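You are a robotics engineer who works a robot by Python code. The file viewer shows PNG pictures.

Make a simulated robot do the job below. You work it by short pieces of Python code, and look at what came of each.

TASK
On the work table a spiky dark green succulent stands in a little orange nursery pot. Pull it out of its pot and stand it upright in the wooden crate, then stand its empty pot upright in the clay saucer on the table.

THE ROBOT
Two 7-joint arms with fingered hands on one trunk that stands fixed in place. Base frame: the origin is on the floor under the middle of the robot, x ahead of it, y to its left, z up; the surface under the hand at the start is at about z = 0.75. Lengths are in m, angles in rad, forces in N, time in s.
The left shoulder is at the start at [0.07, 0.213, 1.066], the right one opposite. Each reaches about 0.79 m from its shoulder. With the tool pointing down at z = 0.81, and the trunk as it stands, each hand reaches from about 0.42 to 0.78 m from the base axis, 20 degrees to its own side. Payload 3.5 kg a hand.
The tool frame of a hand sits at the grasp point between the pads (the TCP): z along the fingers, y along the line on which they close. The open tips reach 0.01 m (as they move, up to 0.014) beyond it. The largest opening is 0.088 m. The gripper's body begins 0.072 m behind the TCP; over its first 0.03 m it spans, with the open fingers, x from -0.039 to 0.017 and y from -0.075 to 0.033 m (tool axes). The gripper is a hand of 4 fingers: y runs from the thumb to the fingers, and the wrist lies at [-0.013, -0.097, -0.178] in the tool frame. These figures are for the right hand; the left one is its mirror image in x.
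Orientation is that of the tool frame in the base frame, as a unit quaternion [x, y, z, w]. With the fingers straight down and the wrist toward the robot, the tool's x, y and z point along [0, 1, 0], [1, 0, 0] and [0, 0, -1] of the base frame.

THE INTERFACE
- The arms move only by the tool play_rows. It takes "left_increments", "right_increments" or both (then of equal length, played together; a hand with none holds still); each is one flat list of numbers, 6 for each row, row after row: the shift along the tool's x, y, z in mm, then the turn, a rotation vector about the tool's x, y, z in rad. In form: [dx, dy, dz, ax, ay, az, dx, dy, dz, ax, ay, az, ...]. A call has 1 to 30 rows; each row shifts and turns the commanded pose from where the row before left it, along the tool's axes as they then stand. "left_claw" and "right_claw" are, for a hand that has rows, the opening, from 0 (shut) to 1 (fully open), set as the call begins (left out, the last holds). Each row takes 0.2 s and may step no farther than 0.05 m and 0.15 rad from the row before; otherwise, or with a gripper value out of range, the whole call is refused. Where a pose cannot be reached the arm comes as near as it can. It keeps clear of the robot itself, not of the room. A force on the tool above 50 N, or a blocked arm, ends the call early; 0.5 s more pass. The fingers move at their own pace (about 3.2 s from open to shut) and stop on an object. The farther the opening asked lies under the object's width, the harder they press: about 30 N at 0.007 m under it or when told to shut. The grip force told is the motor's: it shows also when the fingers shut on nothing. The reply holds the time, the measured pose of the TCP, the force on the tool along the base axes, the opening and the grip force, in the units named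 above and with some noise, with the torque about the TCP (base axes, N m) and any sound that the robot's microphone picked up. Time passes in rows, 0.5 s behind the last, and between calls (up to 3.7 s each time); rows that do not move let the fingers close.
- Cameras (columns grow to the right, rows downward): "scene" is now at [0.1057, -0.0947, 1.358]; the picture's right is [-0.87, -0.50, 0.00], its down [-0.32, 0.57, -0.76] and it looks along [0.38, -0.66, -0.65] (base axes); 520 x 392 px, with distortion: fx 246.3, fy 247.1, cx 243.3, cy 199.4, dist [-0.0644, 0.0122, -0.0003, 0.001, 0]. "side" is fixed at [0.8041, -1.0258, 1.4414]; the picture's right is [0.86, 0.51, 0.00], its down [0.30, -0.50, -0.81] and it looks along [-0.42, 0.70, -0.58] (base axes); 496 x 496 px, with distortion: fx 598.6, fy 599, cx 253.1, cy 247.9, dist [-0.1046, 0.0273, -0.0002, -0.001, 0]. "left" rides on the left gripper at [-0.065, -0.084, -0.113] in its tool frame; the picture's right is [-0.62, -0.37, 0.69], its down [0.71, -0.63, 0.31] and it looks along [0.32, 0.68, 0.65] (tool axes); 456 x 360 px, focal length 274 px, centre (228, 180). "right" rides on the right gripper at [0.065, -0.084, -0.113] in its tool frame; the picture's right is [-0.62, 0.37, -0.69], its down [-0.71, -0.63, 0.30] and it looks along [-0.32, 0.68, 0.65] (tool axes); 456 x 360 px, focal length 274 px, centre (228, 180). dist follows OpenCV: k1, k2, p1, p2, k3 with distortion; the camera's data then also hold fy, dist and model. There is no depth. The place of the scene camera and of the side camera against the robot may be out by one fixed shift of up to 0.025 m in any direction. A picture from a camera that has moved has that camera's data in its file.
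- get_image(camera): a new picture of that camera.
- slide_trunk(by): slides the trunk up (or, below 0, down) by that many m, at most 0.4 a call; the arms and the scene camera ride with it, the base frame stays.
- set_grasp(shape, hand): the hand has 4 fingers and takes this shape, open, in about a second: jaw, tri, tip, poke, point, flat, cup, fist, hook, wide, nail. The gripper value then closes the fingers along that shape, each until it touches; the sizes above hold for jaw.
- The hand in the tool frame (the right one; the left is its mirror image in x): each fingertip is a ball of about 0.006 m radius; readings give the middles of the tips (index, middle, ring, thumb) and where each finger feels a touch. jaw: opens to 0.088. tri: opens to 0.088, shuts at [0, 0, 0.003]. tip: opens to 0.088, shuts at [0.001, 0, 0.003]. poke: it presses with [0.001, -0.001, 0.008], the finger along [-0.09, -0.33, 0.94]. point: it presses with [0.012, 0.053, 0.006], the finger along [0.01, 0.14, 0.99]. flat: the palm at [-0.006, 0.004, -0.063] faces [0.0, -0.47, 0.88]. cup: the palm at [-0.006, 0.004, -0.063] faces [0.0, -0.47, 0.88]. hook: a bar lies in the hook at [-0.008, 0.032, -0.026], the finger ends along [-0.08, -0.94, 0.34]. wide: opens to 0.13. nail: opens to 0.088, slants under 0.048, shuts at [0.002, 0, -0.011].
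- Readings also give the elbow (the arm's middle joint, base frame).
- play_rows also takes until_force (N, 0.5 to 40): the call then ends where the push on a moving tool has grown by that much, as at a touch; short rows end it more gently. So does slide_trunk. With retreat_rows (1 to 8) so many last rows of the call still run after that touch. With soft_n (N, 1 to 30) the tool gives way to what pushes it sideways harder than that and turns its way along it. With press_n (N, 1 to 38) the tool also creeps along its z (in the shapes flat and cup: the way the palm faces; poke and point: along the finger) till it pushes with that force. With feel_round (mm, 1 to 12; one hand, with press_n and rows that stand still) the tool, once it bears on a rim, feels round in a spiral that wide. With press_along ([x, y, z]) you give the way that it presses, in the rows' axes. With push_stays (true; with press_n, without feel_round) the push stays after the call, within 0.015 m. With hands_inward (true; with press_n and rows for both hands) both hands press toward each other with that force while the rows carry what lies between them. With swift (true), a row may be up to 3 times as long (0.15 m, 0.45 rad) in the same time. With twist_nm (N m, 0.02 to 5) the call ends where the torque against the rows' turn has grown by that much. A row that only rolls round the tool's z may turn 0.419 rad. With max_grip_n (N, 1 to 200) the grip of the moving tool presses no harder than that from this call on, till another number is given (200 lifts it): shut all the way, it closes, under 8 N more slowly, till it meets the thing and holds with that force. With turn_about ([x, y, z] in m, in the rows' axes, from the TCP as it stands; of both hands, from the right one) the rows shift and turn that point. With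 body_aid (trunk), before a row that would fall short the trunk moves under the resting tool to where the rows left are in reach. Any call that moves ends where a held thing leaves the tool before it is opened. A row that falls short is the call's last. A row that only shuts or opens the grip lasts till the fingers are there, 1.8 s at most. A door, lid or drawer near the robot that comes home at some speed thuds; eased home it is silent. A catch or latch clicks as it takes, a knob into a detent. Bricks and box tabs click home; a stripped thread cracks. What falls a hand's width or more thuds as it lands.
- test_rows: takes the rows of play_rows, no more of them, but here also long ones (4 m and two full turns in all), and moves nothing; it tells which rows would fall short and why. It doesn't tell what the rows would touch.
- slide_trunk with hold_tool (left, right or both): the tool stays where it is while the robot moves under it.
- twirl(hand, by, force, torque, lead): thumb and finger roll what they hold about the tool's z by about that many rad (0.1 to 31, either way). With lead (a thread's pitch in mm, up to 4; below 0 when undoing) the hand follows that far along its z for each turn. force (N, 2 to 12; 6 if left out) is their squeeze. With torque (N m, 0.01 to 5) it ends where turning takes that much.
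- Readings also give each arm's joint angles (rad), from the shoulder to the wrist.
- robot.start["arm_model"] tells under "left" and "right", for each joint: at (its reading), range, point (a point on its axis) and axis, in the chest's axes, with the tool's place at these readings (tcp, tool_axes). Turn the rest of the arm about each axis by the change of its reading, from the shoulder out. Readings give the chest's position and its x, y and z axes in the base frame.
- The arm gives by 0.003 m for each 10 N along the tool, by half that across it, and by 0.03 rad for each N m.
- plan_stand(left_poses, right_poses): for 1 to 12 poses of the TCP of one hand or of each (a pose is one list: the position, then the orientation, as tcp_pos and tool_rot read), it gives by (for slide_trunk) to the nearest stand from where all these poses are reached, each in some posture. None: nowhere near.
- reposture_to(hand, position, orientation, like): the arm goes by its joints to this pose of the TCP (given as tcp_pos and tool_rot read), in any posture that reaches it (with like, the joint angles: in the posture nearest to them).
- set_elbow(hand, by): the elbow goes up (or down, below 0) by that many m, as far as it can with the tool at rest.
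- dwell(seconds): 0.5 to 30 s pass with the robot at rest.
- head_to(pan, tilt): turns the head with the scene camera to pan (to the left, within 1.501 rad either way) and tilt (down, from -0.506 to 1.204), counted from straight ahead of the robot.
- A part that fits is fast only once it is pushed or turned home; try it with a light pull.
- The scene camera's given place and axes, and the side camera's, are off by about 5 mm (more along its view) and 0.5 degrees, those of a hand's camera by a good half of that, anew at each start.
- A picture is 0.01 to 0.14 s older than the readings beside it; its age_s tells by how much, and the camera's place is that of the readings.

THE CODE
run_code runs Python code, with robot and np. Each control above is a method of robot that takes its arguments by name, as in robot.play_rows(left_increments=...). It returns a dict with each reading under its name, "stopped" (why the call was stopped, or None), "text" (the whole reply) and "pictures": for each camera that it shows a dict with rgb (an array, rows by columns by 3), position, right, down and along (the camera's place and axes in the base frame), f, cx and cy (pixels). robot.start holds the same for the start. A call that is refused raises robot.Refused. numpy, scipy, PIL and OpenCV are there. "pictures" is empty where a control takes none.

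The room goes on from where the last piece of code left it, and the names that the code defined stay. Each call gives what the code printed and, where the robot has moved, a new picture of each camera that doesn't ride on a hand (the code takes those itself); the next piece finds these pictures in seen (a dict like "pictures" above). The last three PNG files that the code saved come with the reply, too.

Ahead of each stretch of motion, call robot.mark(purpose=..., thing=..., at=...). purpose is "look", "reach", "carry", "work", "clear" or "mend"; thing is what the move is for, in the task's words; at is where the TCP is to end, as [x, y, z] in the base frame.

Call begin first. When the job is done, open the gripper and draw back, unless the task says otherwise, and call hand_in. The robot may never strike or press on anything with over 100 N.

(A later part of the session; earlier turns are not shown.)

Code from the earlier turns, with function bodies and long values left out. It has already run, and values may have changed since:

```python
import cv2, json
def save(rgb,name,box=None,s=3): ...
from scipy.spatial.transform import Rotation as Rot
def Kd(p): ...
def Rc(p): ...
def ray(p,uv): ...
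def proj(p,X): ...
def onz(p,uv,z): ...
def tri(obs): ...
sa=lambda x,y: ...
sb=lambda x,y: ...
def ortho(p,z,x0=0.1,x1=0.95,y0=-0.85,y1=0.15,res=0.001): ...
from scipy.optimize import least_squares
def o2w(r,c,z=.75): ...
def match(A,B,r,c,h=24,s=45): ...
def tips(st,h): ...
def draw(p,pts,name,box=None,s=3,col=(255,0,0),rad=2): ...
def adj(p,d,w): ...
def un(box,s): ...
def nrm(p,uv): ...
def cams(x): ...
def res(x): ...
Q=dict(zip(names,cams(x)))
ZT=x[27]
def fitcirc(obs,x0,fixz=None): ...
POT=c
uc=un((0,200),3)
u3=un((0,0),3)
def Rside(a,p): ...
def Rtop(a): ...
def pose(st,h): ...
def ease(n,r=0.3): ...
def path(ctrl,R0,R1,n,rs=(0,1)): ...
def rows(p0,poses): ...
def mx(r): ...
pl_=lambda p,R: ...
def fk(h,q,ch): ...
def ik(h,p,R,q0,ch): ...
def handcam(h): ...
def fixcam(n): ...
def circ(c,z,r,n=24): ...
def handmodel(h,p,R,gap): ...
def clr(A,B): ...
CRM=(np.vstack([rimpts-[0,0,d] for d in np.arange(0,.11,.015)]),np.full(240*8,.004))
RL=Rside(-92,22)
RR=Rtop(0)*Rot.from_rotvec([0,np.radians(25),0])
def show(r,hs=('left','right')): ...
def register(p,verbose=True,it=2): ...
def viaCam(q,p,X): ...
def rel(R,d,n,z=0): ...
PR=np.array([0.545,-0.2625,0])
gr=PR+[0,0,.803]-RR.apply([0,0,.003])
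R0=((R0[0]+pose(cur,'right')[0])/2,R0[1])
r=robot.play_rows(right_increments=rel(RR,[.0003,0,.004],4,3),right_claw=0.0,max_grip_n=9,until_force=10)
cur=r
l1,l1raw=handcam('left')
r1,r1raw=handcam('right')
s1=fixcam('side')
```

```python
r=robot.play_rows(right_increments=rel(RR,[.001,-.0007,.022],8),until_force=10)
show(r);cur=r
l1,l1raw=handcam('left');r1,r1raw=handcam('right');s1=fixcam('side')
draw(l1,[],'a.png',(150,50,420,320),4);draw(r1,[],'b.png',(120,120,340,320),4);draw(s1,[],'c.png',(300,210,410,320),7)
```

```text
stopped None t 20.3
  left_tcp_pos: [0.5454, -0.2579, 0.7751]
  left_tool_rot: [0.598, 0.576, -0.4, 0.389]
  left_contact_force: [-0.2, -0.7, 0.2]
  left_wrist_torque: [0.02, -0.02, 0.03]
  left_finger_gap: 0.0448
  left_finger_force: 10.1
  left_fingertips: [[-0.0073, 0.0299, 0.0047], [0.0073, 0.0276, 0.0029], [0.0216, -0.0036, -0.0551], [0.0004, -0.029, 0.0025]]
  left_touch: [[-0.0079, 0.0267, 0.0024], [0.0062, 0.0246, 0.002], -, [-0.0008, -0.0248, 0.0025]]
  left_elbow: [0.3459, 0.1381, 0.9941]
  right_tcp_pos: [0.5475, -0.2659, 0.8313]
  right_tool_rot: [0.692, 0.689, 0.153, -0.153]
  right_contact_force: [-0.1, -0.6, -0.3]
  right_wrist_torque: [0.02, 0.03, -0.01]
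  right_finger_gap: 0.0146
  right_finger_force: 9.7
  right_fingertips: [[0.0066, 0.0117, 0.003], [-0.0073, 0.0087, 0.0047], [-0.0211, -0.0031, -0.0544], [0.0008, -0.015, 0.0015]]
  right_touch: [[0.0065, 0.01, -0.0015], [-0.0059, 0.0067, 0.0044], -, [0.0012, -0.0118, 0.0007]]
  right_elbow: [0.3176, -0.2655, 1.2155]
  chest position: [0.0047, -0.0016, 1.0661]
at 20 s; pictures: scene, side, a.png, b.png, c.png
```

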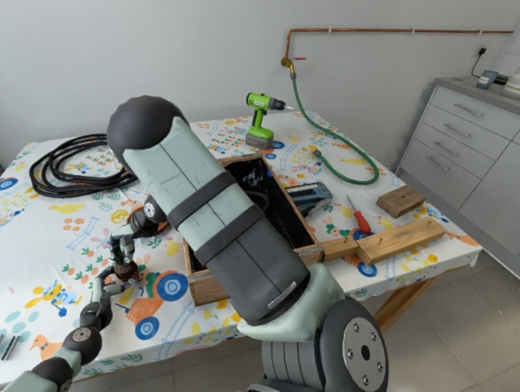

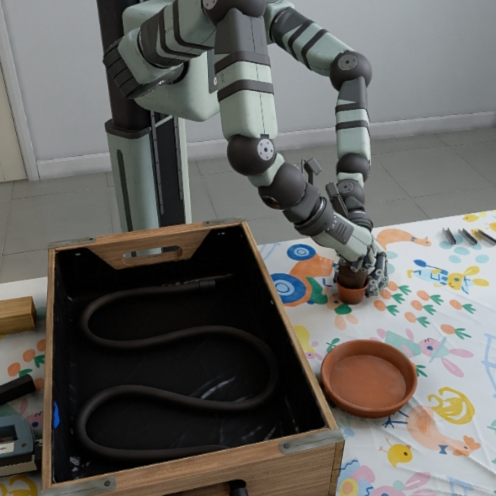

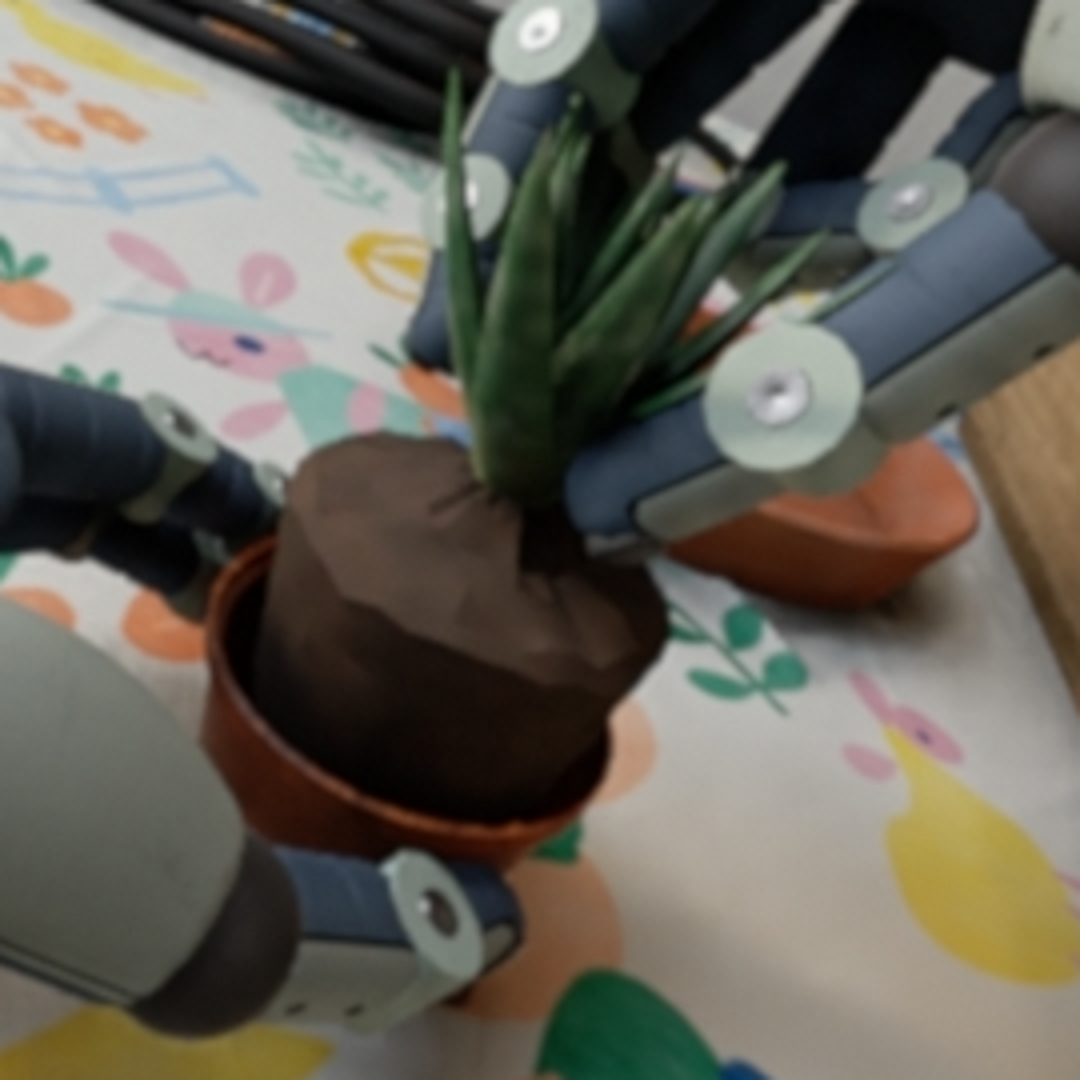

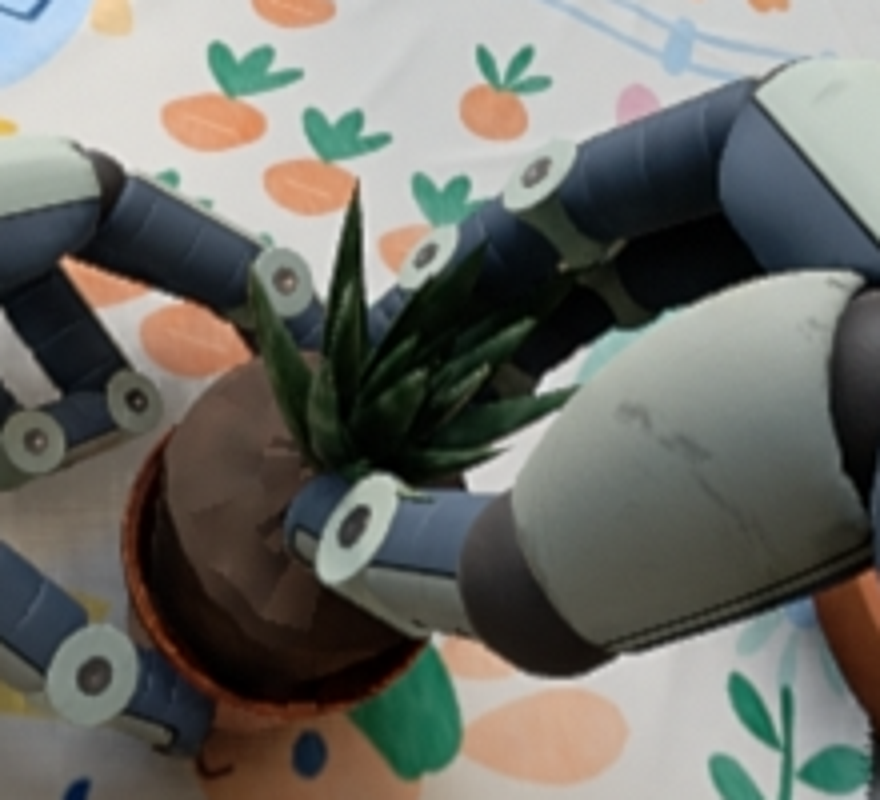

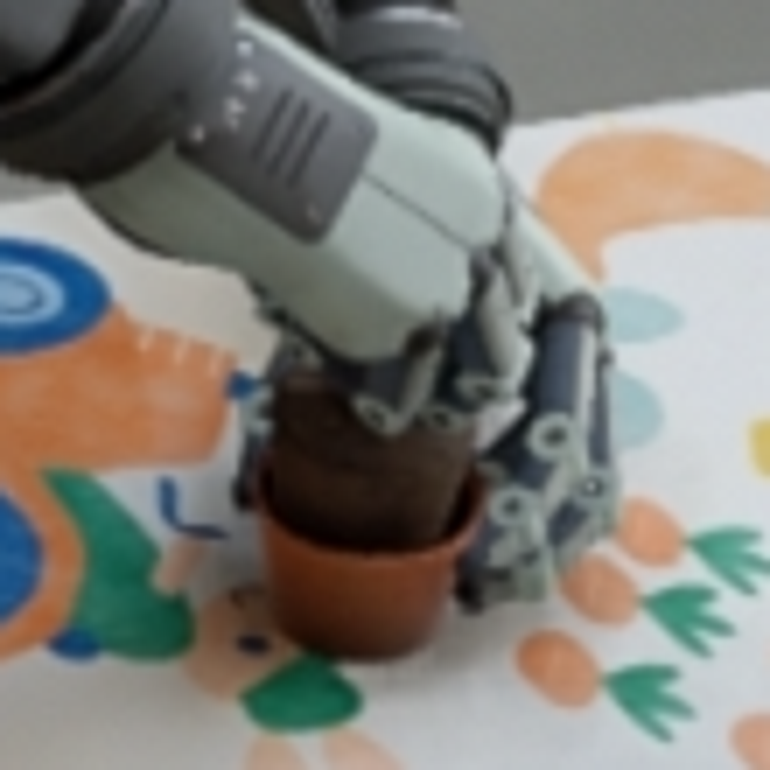

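```python
robot.mark(purpose='work',thing='succulent',at=[0.547,-0.266,0.876])
r=robot.play_rows(right_increments=rel(RR,[0,0,.045],5))
show(r);cur=r
l1,l1raw=handcam('left');r1,r1raw=handcam('right');s1=fixcam('side');c1=fixcam('scene')
lq=register(l1raw);rq=register(r1raw)
def gam(p,g=.6):
    q=dict(p);q['rgb']=255*(np.asarray(p['rgb'])/255.)**g;return q
draw(gam(lq),[],'a.png',(220,0,456,240),4);draw(gam(rq),[],'b.png',(130,140,300,320),5);draw(gam(s1),[],'c.png',(310,205,400,310),10)
r_hold=r1raw;st_hold=r
```

```text
stopped None t 21.7
  left_tcp_pos: [0.5452, -0.2578, 0.7751]
  left_tool_rot: [0.598, 0.576, -0.4, 0.389]
  left_contact_force: [-0.5, -0.3, 0.4]
  left_wrist_torque: [0.0, 0.01, -0.01]
  left_finger_gap: 0.0447
  left_finger_force: 10.3
  left_fingertips: [[-0.0073, 0.0299, 0.0047], [0.008, 0.0293, 0.0032], [0.0216, -0.0036, -0.0551], [-0.0002, -0.0281, 0.0027]]
  left_touch: [[-0.0077, 0.0274, 0.0028], [0.007, 0.0252, 0.0029], -, [-0.0013, -0.0241, 0.003]]
  left_elbow: [0.3459, 0.1381, 0.9941]
  right_tcp_pos: [0.548, -0.2643, 0.8762]
  right_tool_rot: [0.692, 0.689, 0.153, -0.153]
  right_contact_force: [-0.5, -0.2, -0.1]
  right_wrist_torque: [0.01, 0.03, 0.04]
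  right_finger_gap: 0.0143
  right_finger_force: 8.5
  right_fingertips: [[0.0066, 0.0117, 0.003], [-0.0073, 0.0087, 0.0047], [-0.0211, -0.0031, -0.0544], [0.0008, -0.015, 0.0015]]
  right_touch: [[0.0055, 0.0098, -0.001], [-0.0048, 0.0059, 0.0051], -, [0.0007, -0.0121, -0.0005]]
  right_elbow: [0.2985, -0.2625, 1.2471]
  chest position: [0.0045, -0.0016, 1.0661]
reg 199 [-0.0013 -0.0016  0.0011 -0.0003 -0.0064  0.0088] 0.07091473948530336
reg 250 [-0.0037  0.0001  0.0039 -0.0005 -0.0001  0.0021] 0.07283677742238837
at 22 s; pictures: scene, side, a.png, b.png, c.png
```

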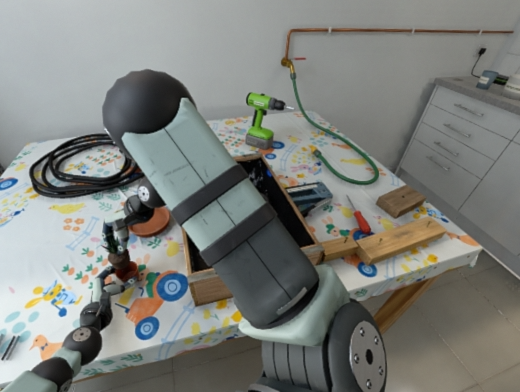

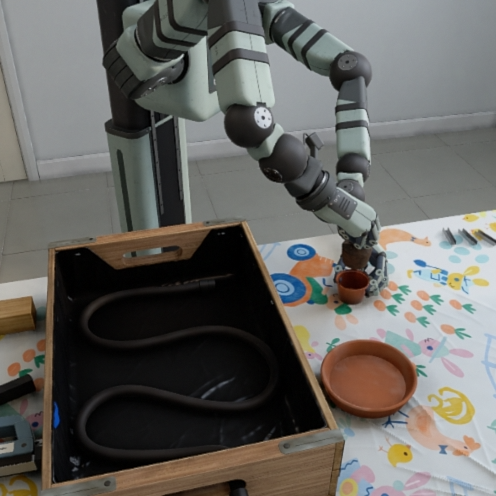

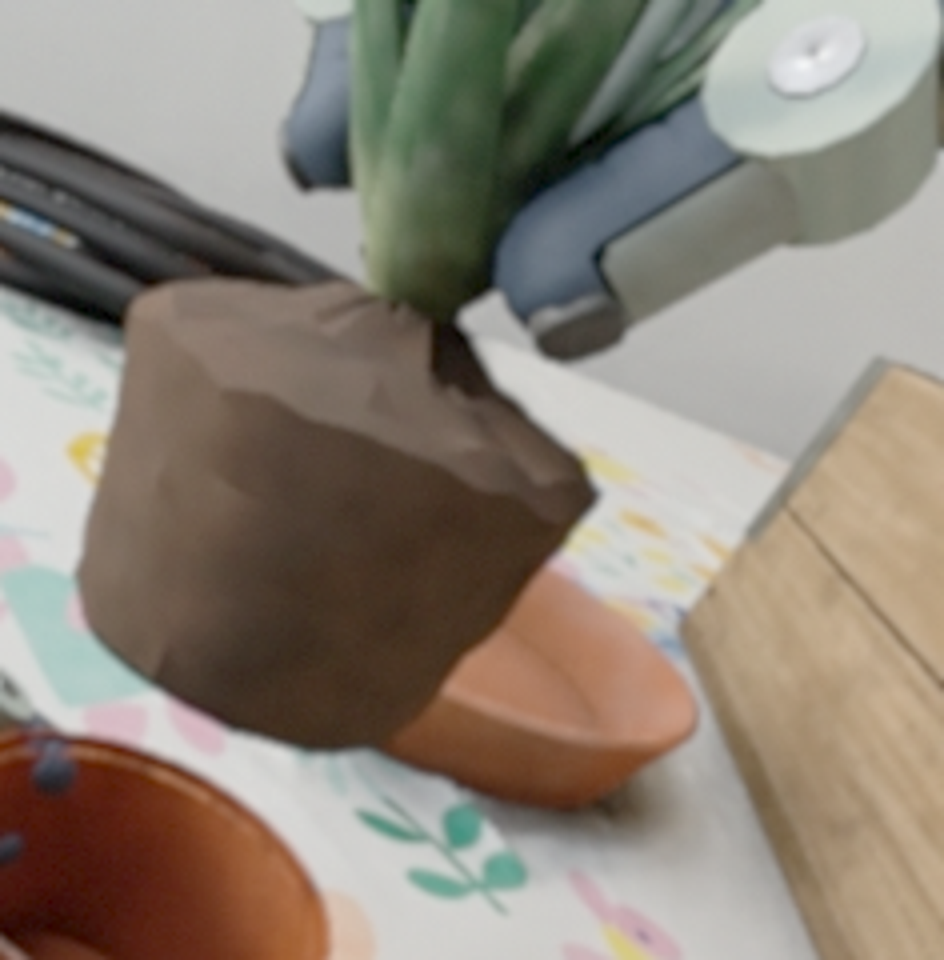

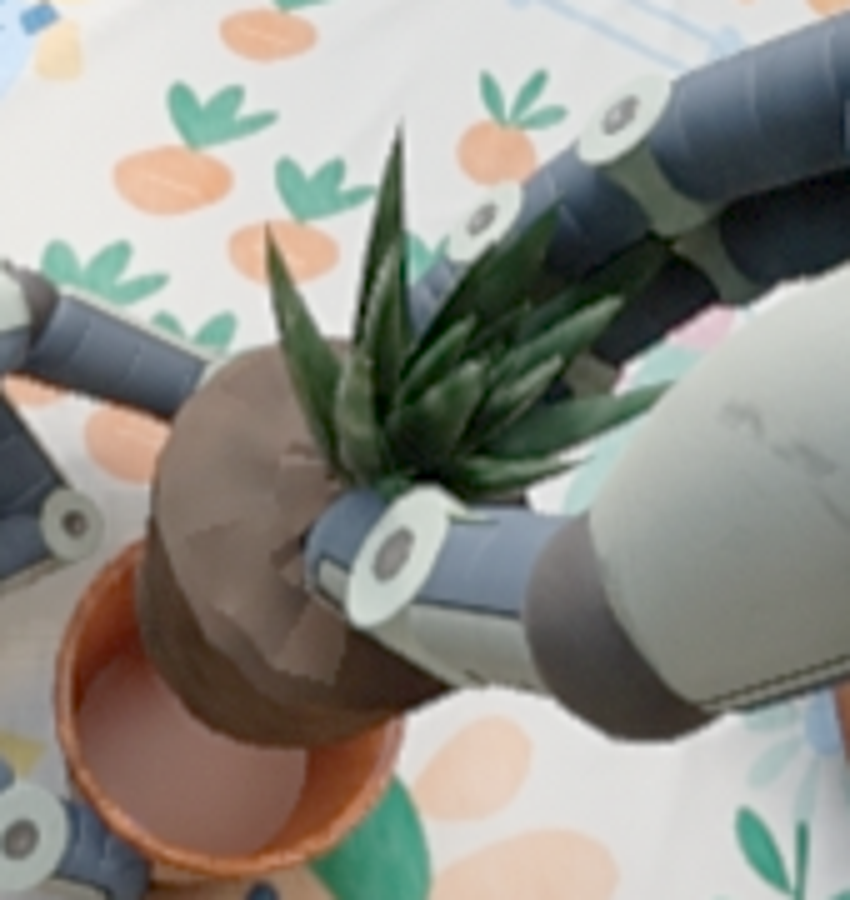

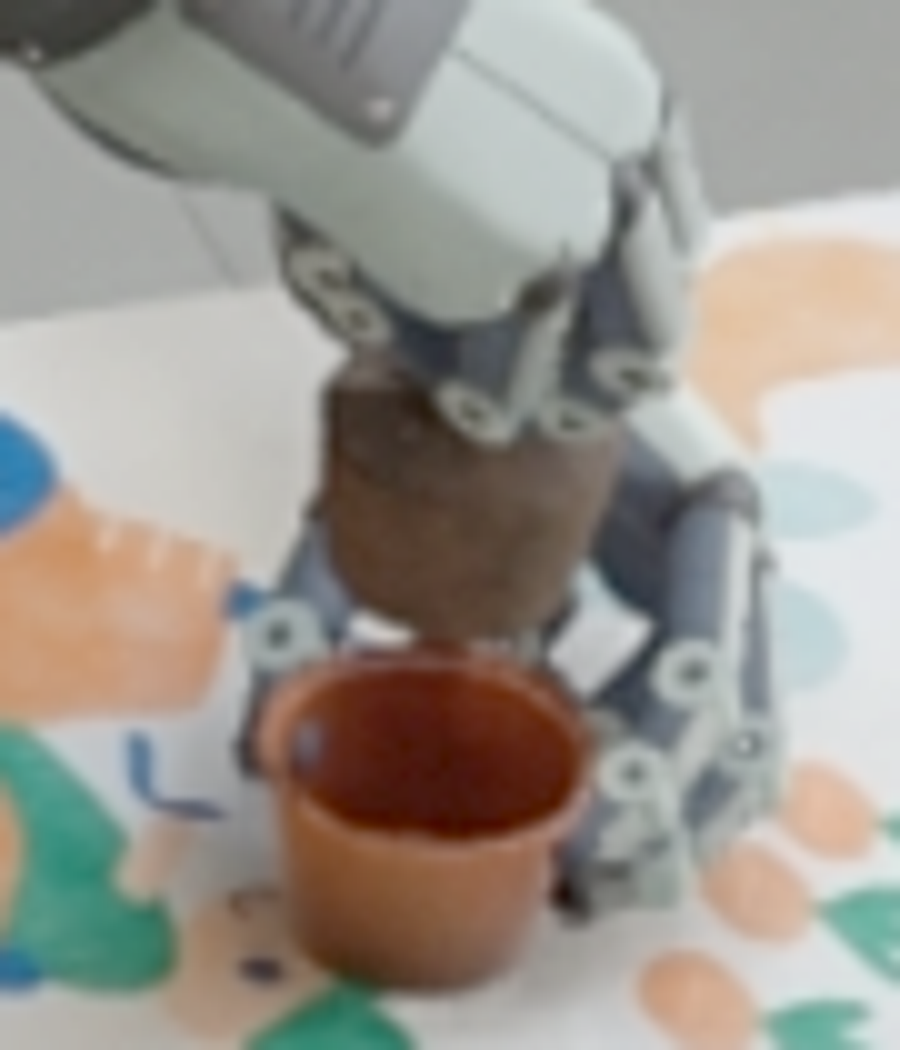

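```python
wa=un((220,0),4);wb=un((130,140),5);wc=un((310,205),10)
obs=[(lq,[wa(*u) for u in [(124,318),(108,420),(92,505),(78,580),(88,620),(150,680),(230,726),(320,749),(385,738),(440,690),(500,620),(550,555),(597,495)]]),
     (rq,[wb(*u) for u in [(255,345),(205,375),(165,440),(148,520),(138,590),(155,660),(200,720),(280,746),(360,735),(440,698)]]),
     (s1,[wc(*u) for u in [(327,400),(325,480),(335,560),(380,612),(450,638),(530,620),(580,555),(605,490),(622,440)]])]
def cone(x):
    Rr=Rot.from_rotvec([x[3],x[4],0]);return x[:3]+Rr.apply(np.vstack([circ((0,0),0,x[5],48),circ((0,0),x[7],x[6],48)]))
def f(x):
    e=[]
    for p,us_ in obs:
        h=cv2.convexHull(proj(p,cone(x)).astype(np.float32));d=np.linalg.norm(x[:3]-p['position'])/p['f']*1000
        e+=[cv2.pointPolygonTest(h,(float(u[0]),float(u[1])),True)*d for u in us_]
    return np.array(e)
x0=np.array([.545,-.262,.822,0.01,0.01,.0195,.025,.033])
def jac(x):
    J=[]
    for i in range(8):
        d=np.zeros(8);d[i]=.003 if i in(3,4) else .0001;J.append((f(x+d)-f(x-d))/(2*d[i]))
    return np.array(J).T
s=least_squares(f,x0,jac);BX=s.x;print(BX,np.degrees(BX[3:5]),s.fun.std(),np.degrees(np.sqrt(np.diag(np.linalg.inv(s.jac.T@s.jac)))[3:5])*.4)
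print('ball bottom rel TCP',BX[:3]-pose(cur,'right')[0])
draw(gam(lq),cone(BX),'a.png',(220,0,456,240),3,(0,255,255))
# hose height by matching side and right start pictures
hs=[uc(*u) for u in [(330,428),(400,432),(480,418),(560,398),(640,387),(720,400),(790,445),(822,510),(800,585),(730,615),(620,613),(520,592),(420,568)]]
hr=[u3(*u) for u in [(360,1050),(370,950),(362,870),(343,780),(342,690),(370,615),(430,565),(490,553),(560,580),(593,650),(585,750),(570,810)]]
from scipy.interpolate import splprep,splev
for z in np.arange(.76,.782,.002):
    A=np.array([onz(Q['side'],u,z)[:2] for u in hs]);B=np.array([onz(Q['right'],u,z)[:2] for u in hr])
    tck,_=splprep(A.T,s=0);Ad=np.array(splev(np.linspace(0,1,1000),tck)).T
    print(round(z,3),np.sqrt((np.linalg.norm(B[1:,None]-Ad[None],axis=2).min(1)**2).mean()).round(4),np.linalg.norm(Ad-[.45,-.527],axis=1).min().round(3))
print('hose dia',np.linalg.norm(onz(Q['right'],u3(353,950),.77)-onz(Q['right'],u3(388,950),.77)))
```

```text
[ 0.5443 -0.2602  0.826   0.0129  0.0408  0.02    0.0249  0.0297] [0.7396 2.336 ] 0.5552456205419458 [0.7168 0.7852]
ball bottom rel TCP [-0.0037  0.0041 -0.0502]
0.76 0.0135 0.068
0.762 0.011 0.069
0.764 0.0084 0.071
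0.766 0.0059 0.072
0.768 0.0034 0.073
0.77 0.0014 0.072
0.772 0.0023 0.07
0.774 0.0046 0.069
0.776 0.0071 0.067
0.778 0.0096 0.065
0.78 0.0122 0.063
0.782 0.0147 0.062
hose dia 0.01631330244525769
at 22 s; pictures: a.png
```

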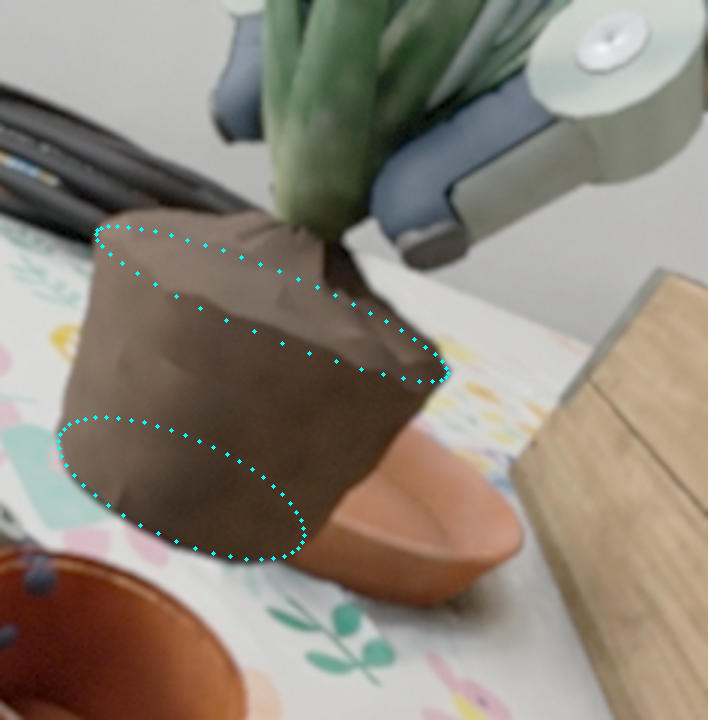

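```python
R0=pose(cur,'right');L0=pose(cur,'left')
Rfix=Rot.from_rotvec([-0.012,-0.04,0])*R0[1]
ballT=R0[1].inv().apply(cone(BX)-R0[0])
for yaw in [0,-15,-30]:
    RC=Rot.from_euler('z',yaw,degrees=True)*Rfix
    tc=np.array([.449,-.533,.835])
    pR=path([R0[0],R0[0]+[0,0,.13],tc+[0,0,.21],tc],R0[1],RC,18,(0,.7))
    print(yaw,min(clr(handmodel('right',*b,.02),CRM) for b in pR),min(clr((b[0]+b[1].apply(ballT),np.zeros(96)),CRM) for b in pR),clr(handmodel('right',tc-[0,0,.022],RC,.07),CRM),mx(rows(R0,pR)),max(b[0][2] for b in pR))
lh=np.array([.52,-.07,.90])
pL=[L0]*7+path([L0[0],L0[0]-RL.apply([0,0,.1]),lh],L0[1],L0[1],11)
RC=Rot.from_euler('z',-15,degrees=True)*Rfix
pR=path([R0[0],R0[0]+[0,0,.13],tc+[0,0,.21],tc],R0[1],RC,18,(0,.7))
print(mx(rows(L0,pL)),robot.test_rows(left_increments=rows(L0,pL),right_increments=rows(R0,pR))['text'])
```

```text
0 0.06915175508128367 0.04503469300893628 0.05538668493569081 (np.float64(30.4732546635119), np.float64(0.004231494296299147)) 0.9826767453391763
-15 0.07120651581985157 0.04429432189623368 0.06271498706945418 (np.float64(30.4732546635119), np.float64(0.026860531512709108)) 0.9826767453391763
-30 0.07411175891128739 0.0436755257892885 0.0719011223041387 (np.float64(30.4732546635119), np.float64(0.05321874263227226)) 0.9826767453391763
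(np.float64(26.477424618907698), np.float64(0.0)) every row is in reach
left fingertips at the last pose, as now bent (base frame): [[0.551, -0.077, 0.904], [0.55, -0.07, 0.891], [0.519, -0.01, 0.9], [0.493, -0.07, 0.898]]
right fingertips at the last pose, as now bent (base frame): [[0.462, -0.529, 0.836], [0.455, -0.54, 0.829], [0.433, -0.573, 0.876], [0.433, -0.528, 0.832]]
at 22 s; pictures: scene, side
```

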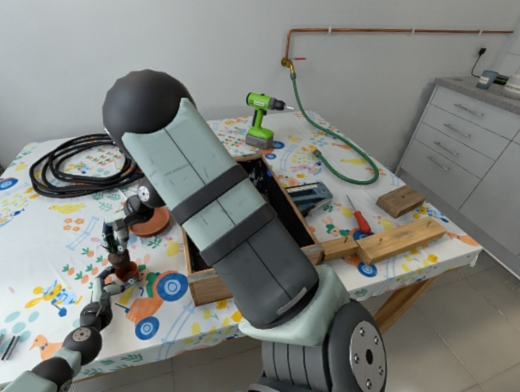

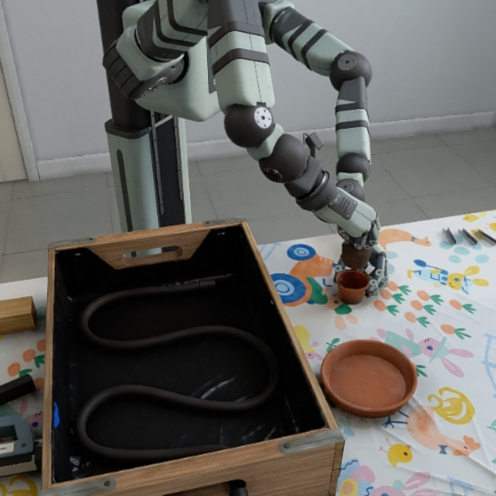

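```python
robot.mark(purpose='carry',thing='succulent',at=[0.449,-0.533,0.814])
r=robot.play_rows(left_increments=rows(L0,pL),right_increments=rows(R0,pR),left_claw=1.0)
show(r);cur=r
r1,r1raw=handcam('right');s1=fixcam('side')
p,R=pose(r,'right')
draw(gam(r1),[],'a.png',None,2.5);draw(gam(r1),[],'b.png',(130,140,300,320),5);draw(gam(s1),p+R.apply(ballT),'c.png',(110,230,310,430),5,(0,255,255),1)
```

```text
stopped None t 25.6
  left_tcp_pos: [0.5206, -0.068, 0.8984]
  left_tool_rot: [0.598, 0.576, -0.4, 0.389]
  left_contact_force: [-0.2, -0.3, 0.0]
  left_wrist_torque: [0.01, 0.0, 0.01]
  left_finger_gap: 0.088
  left_finger_force: 0.1
  left_fingertips: [[-0.0077, 0.0488, 0.0025], [0.0083, 0.0502, 0.0041], [0.0215, -0.0058, -0.0472], [-0.0003, -0.05, 0.0013]]
  left_elbow: [0.3358, 0.3292, 1.1171]
  right_tcp_pos: [0.4481, -0.5342, 0.8347]
  right_tool_rot: [0.773, 0.598, 0.18, -0.112]
  right_contact_force: [-0.2, 0.6, 0.2]
  right_wrist_torque: [-0.01, -0.02, -0.02]
  right_finger_gap: 0.0139
  right_finger_force: 9.5
  right_fingertips: [[0.0066, 0.0117, 0.003], [-0.0083, 0.0081, 0.0042], [-0.0211, -0.0031, -0.0544], [-0.0003, -0.016, 0.002]]
  right_touch: [[0.0062, 0.0097, -0.0006], [-0.0077, 0.0061, 0.0065], -, [-0.0002, -0.0122, -0.0014]]
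  right_elbow: [0.2236, -0.4366, 1.191]
  chest position: [0.0025, -0.0023, 1.0665]
at 26 s; pictures: scene, side, a.png, b.png, c.png
```

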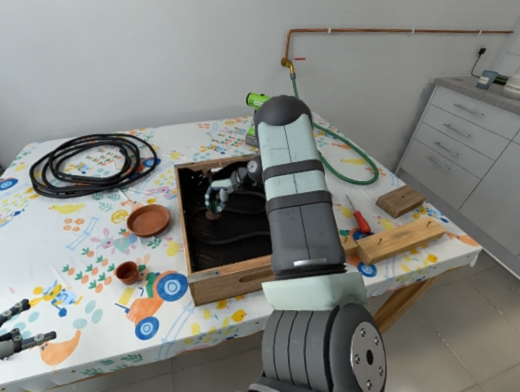

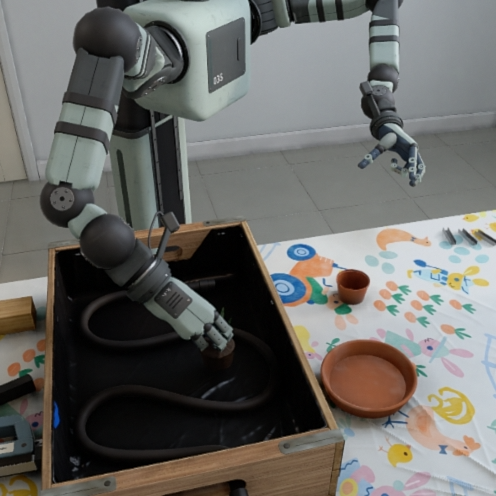

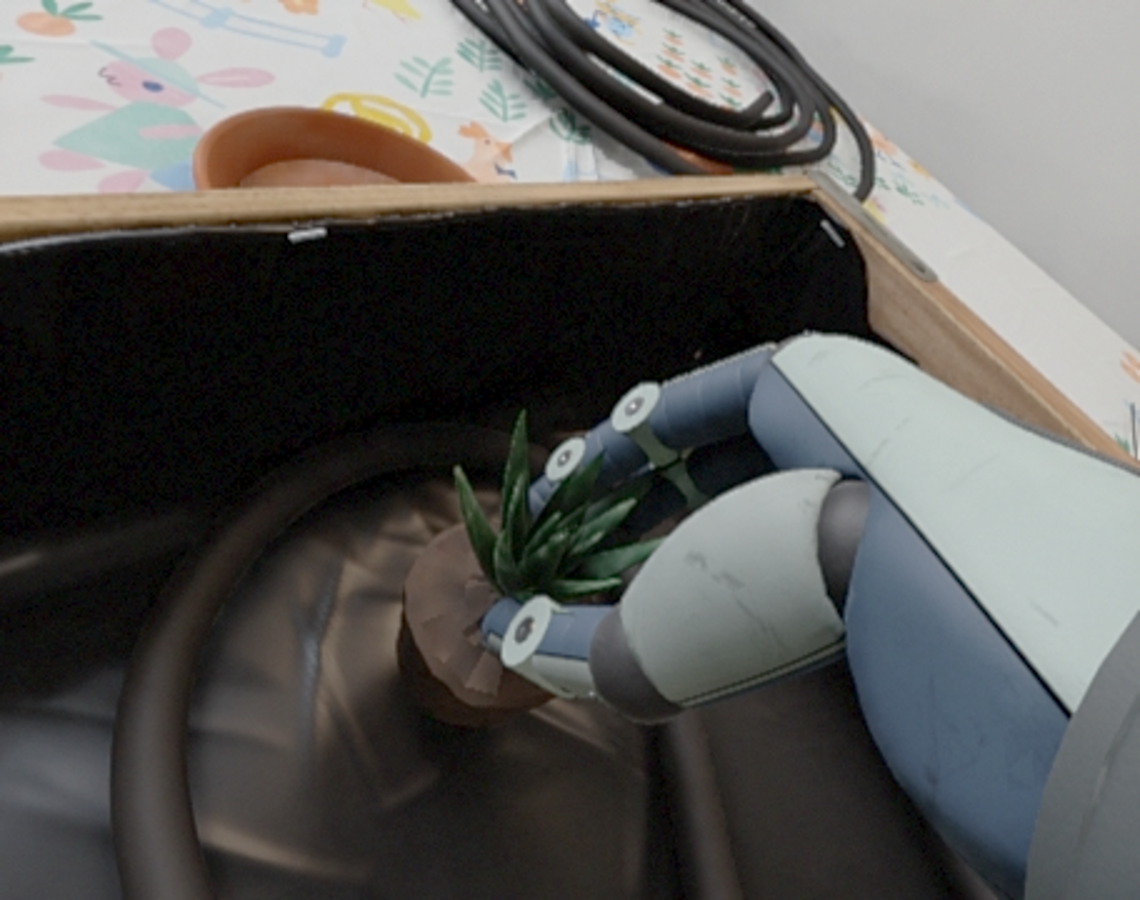

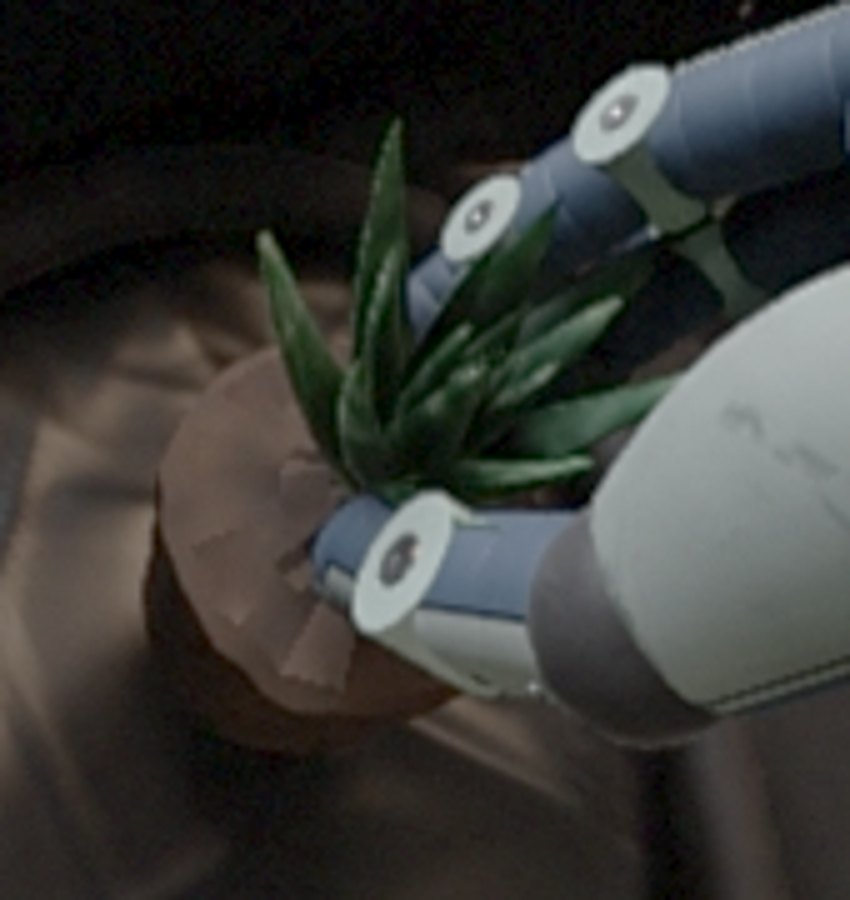

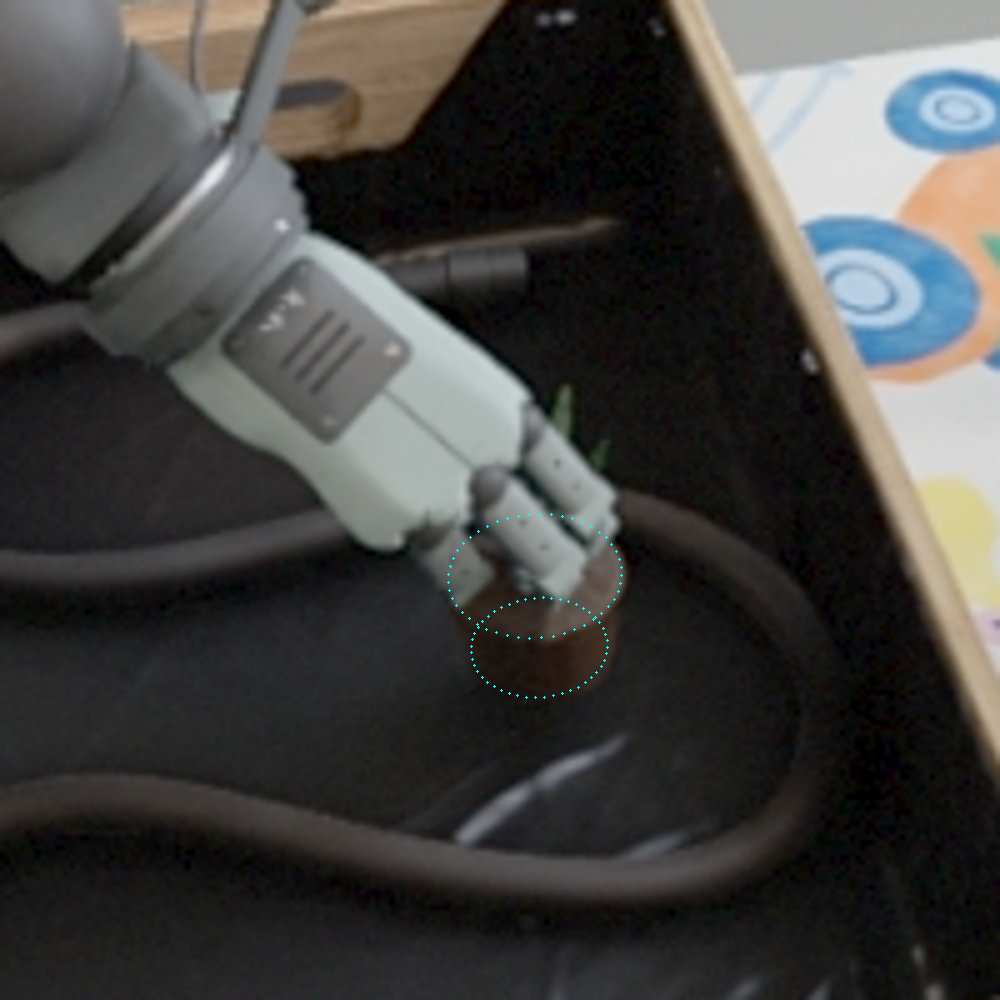

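```python
Rn=pose(cur,'right')[1]
def down(R,steps): return [float(x) for d in steps for x in list(R.inv().apply([0,0,-d]))+[0,0,0]]
r=robot.play_rows(right_increments=down(Rn,[4,4,4,3]+[1.5]*10),until_force=2.0)
show(r,('right',));cur=r
r1,r1raw=handcam('right');s1=fixcam('side')
p,R=pose(r,'right')
draw(gam(r1),[],'b.png',(130,140,300,320),5);draw(gam(s1),p+R.apply(ballT),'c.png',(160,290,280,410),7,(0,255,255),1)
```

```text
stopped stopped in row 10 (right hand): the force on the tool changed by as much as was asked; the commanded pose now lies on the row's line, as far along as the tool got t 28.1
  right_tcp_pos: [0.4477, -0.5329, 0.813]
  right_tool_rot: [0.773, 0.598, 0.178, -0.111]
  right_contact_force: [-0.5, -0.2, 1.3]
  right_wrist_torque: [-0.05, -0.01, -0.02]
  right_finger_gap: 0.0143
  right_finger_force: 8.8
  right_fingertips: [[0.0071, 0.013, 0.0034], [-0.0069, 0.0074, 0.0044], [-0.0211, -0.0031, -0.0544], [-0.0001, -0.0148, 0.0023]]
  right_touch: [[0.0054, 0.0095, -0.0007], [-0.0083, 0.0056, 0.0072], -, [0.0002, -0.0121, -0.0008]]
  right_elbow: [0.2255, -0.4415, 1.1724]
  chest position: [0.0023, -0.0022, 1.0665]
  stopped in row 10 (right hand): the force on the tool changed by as much as was asked; the commanded pose now lies on the row's line, as far along as the tool got
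at 28 s; pictures: scene, side, b.png, c.png
```

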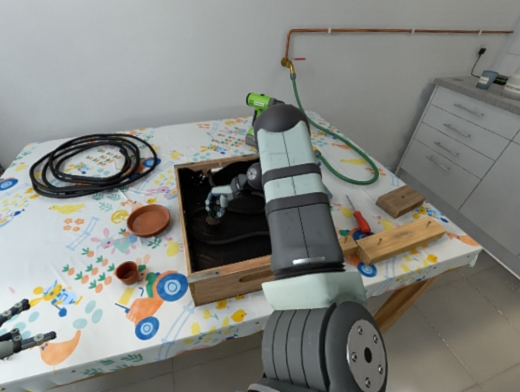

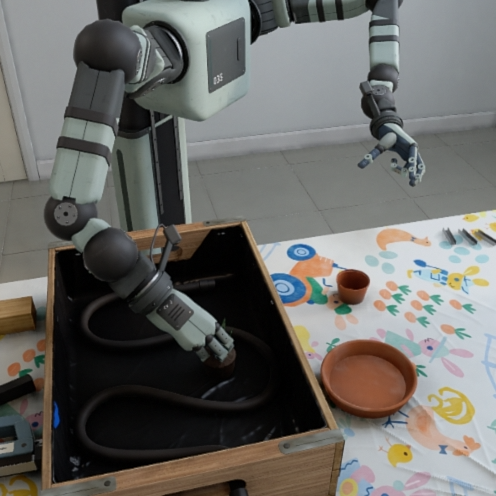

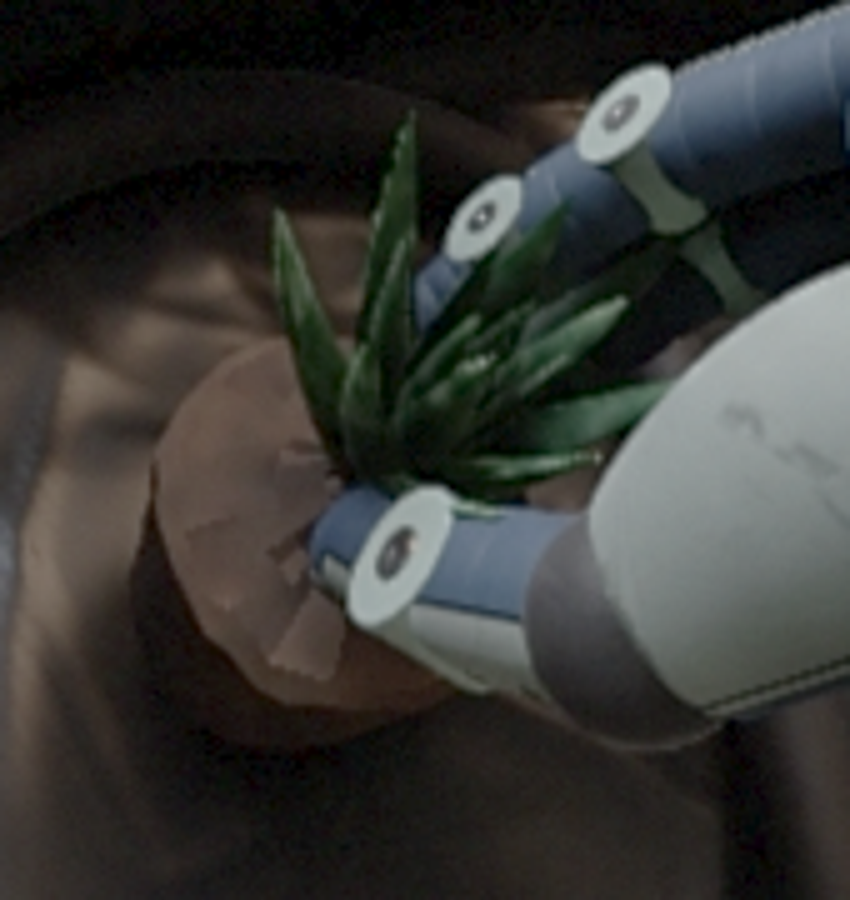

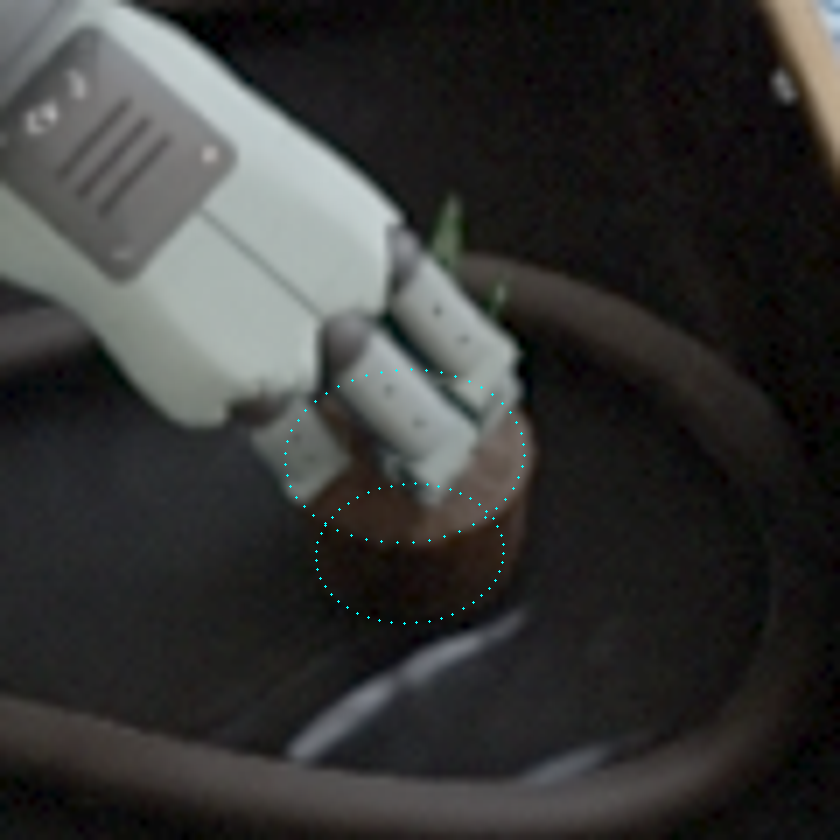

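```python
robot.mark(purpose='clear',thing='succulent',at=[0.448,-0.533,0.813])
r=robot.play_rows(right_increments=[0.]*6*9,right_claw=0.87)
show(r,('right',));cur=r
r1,r1raw=handcam('right');s1=fixcam('side');c1=fixcam('scene')
pv=np.vstack([circ(POT,.7887,.0286),circ(POT,ZT,.0206)])
draw(gam(r1),[],'a.png',(100,120,340,340),4);draw(s1,pv,'b.png',(320,250,390,320),9,(0,255,255));draw(c1,pv,'c.png',(105,250,150,295),14,(0,255,255))
```

```text
stopped None t 31.6
  right_tcp_pos: [0.4489, -0.5325, 0.8122]
  right_tool_rot: [0.773, 0.598, 0.179, -0.112]
  right_contact_force: [0.1, 0.5, 0.8]
  right_mean force: [0.09, -0.04, 0.13]
  right_wrist_torque: [0.0, 0.01, 0.01]
  right_finger_gap: 0.0768
  right_finger_force: 0.0
  right_fingertips: [[0.0074, 0.0438, 0.0028], [-0.0067, 0.0441, 0.0028], [-0.0214, -0.0061, -0.0473], [-0.0003, -0.0454, 0.0032]]
  right_elbow: [0.2224, -0.4429, 1.1752]
  chest position: [0.0025, -0.0024, 1.0665]
at 32 s; pictures: scene, side, a.png, b.png, c.png
```

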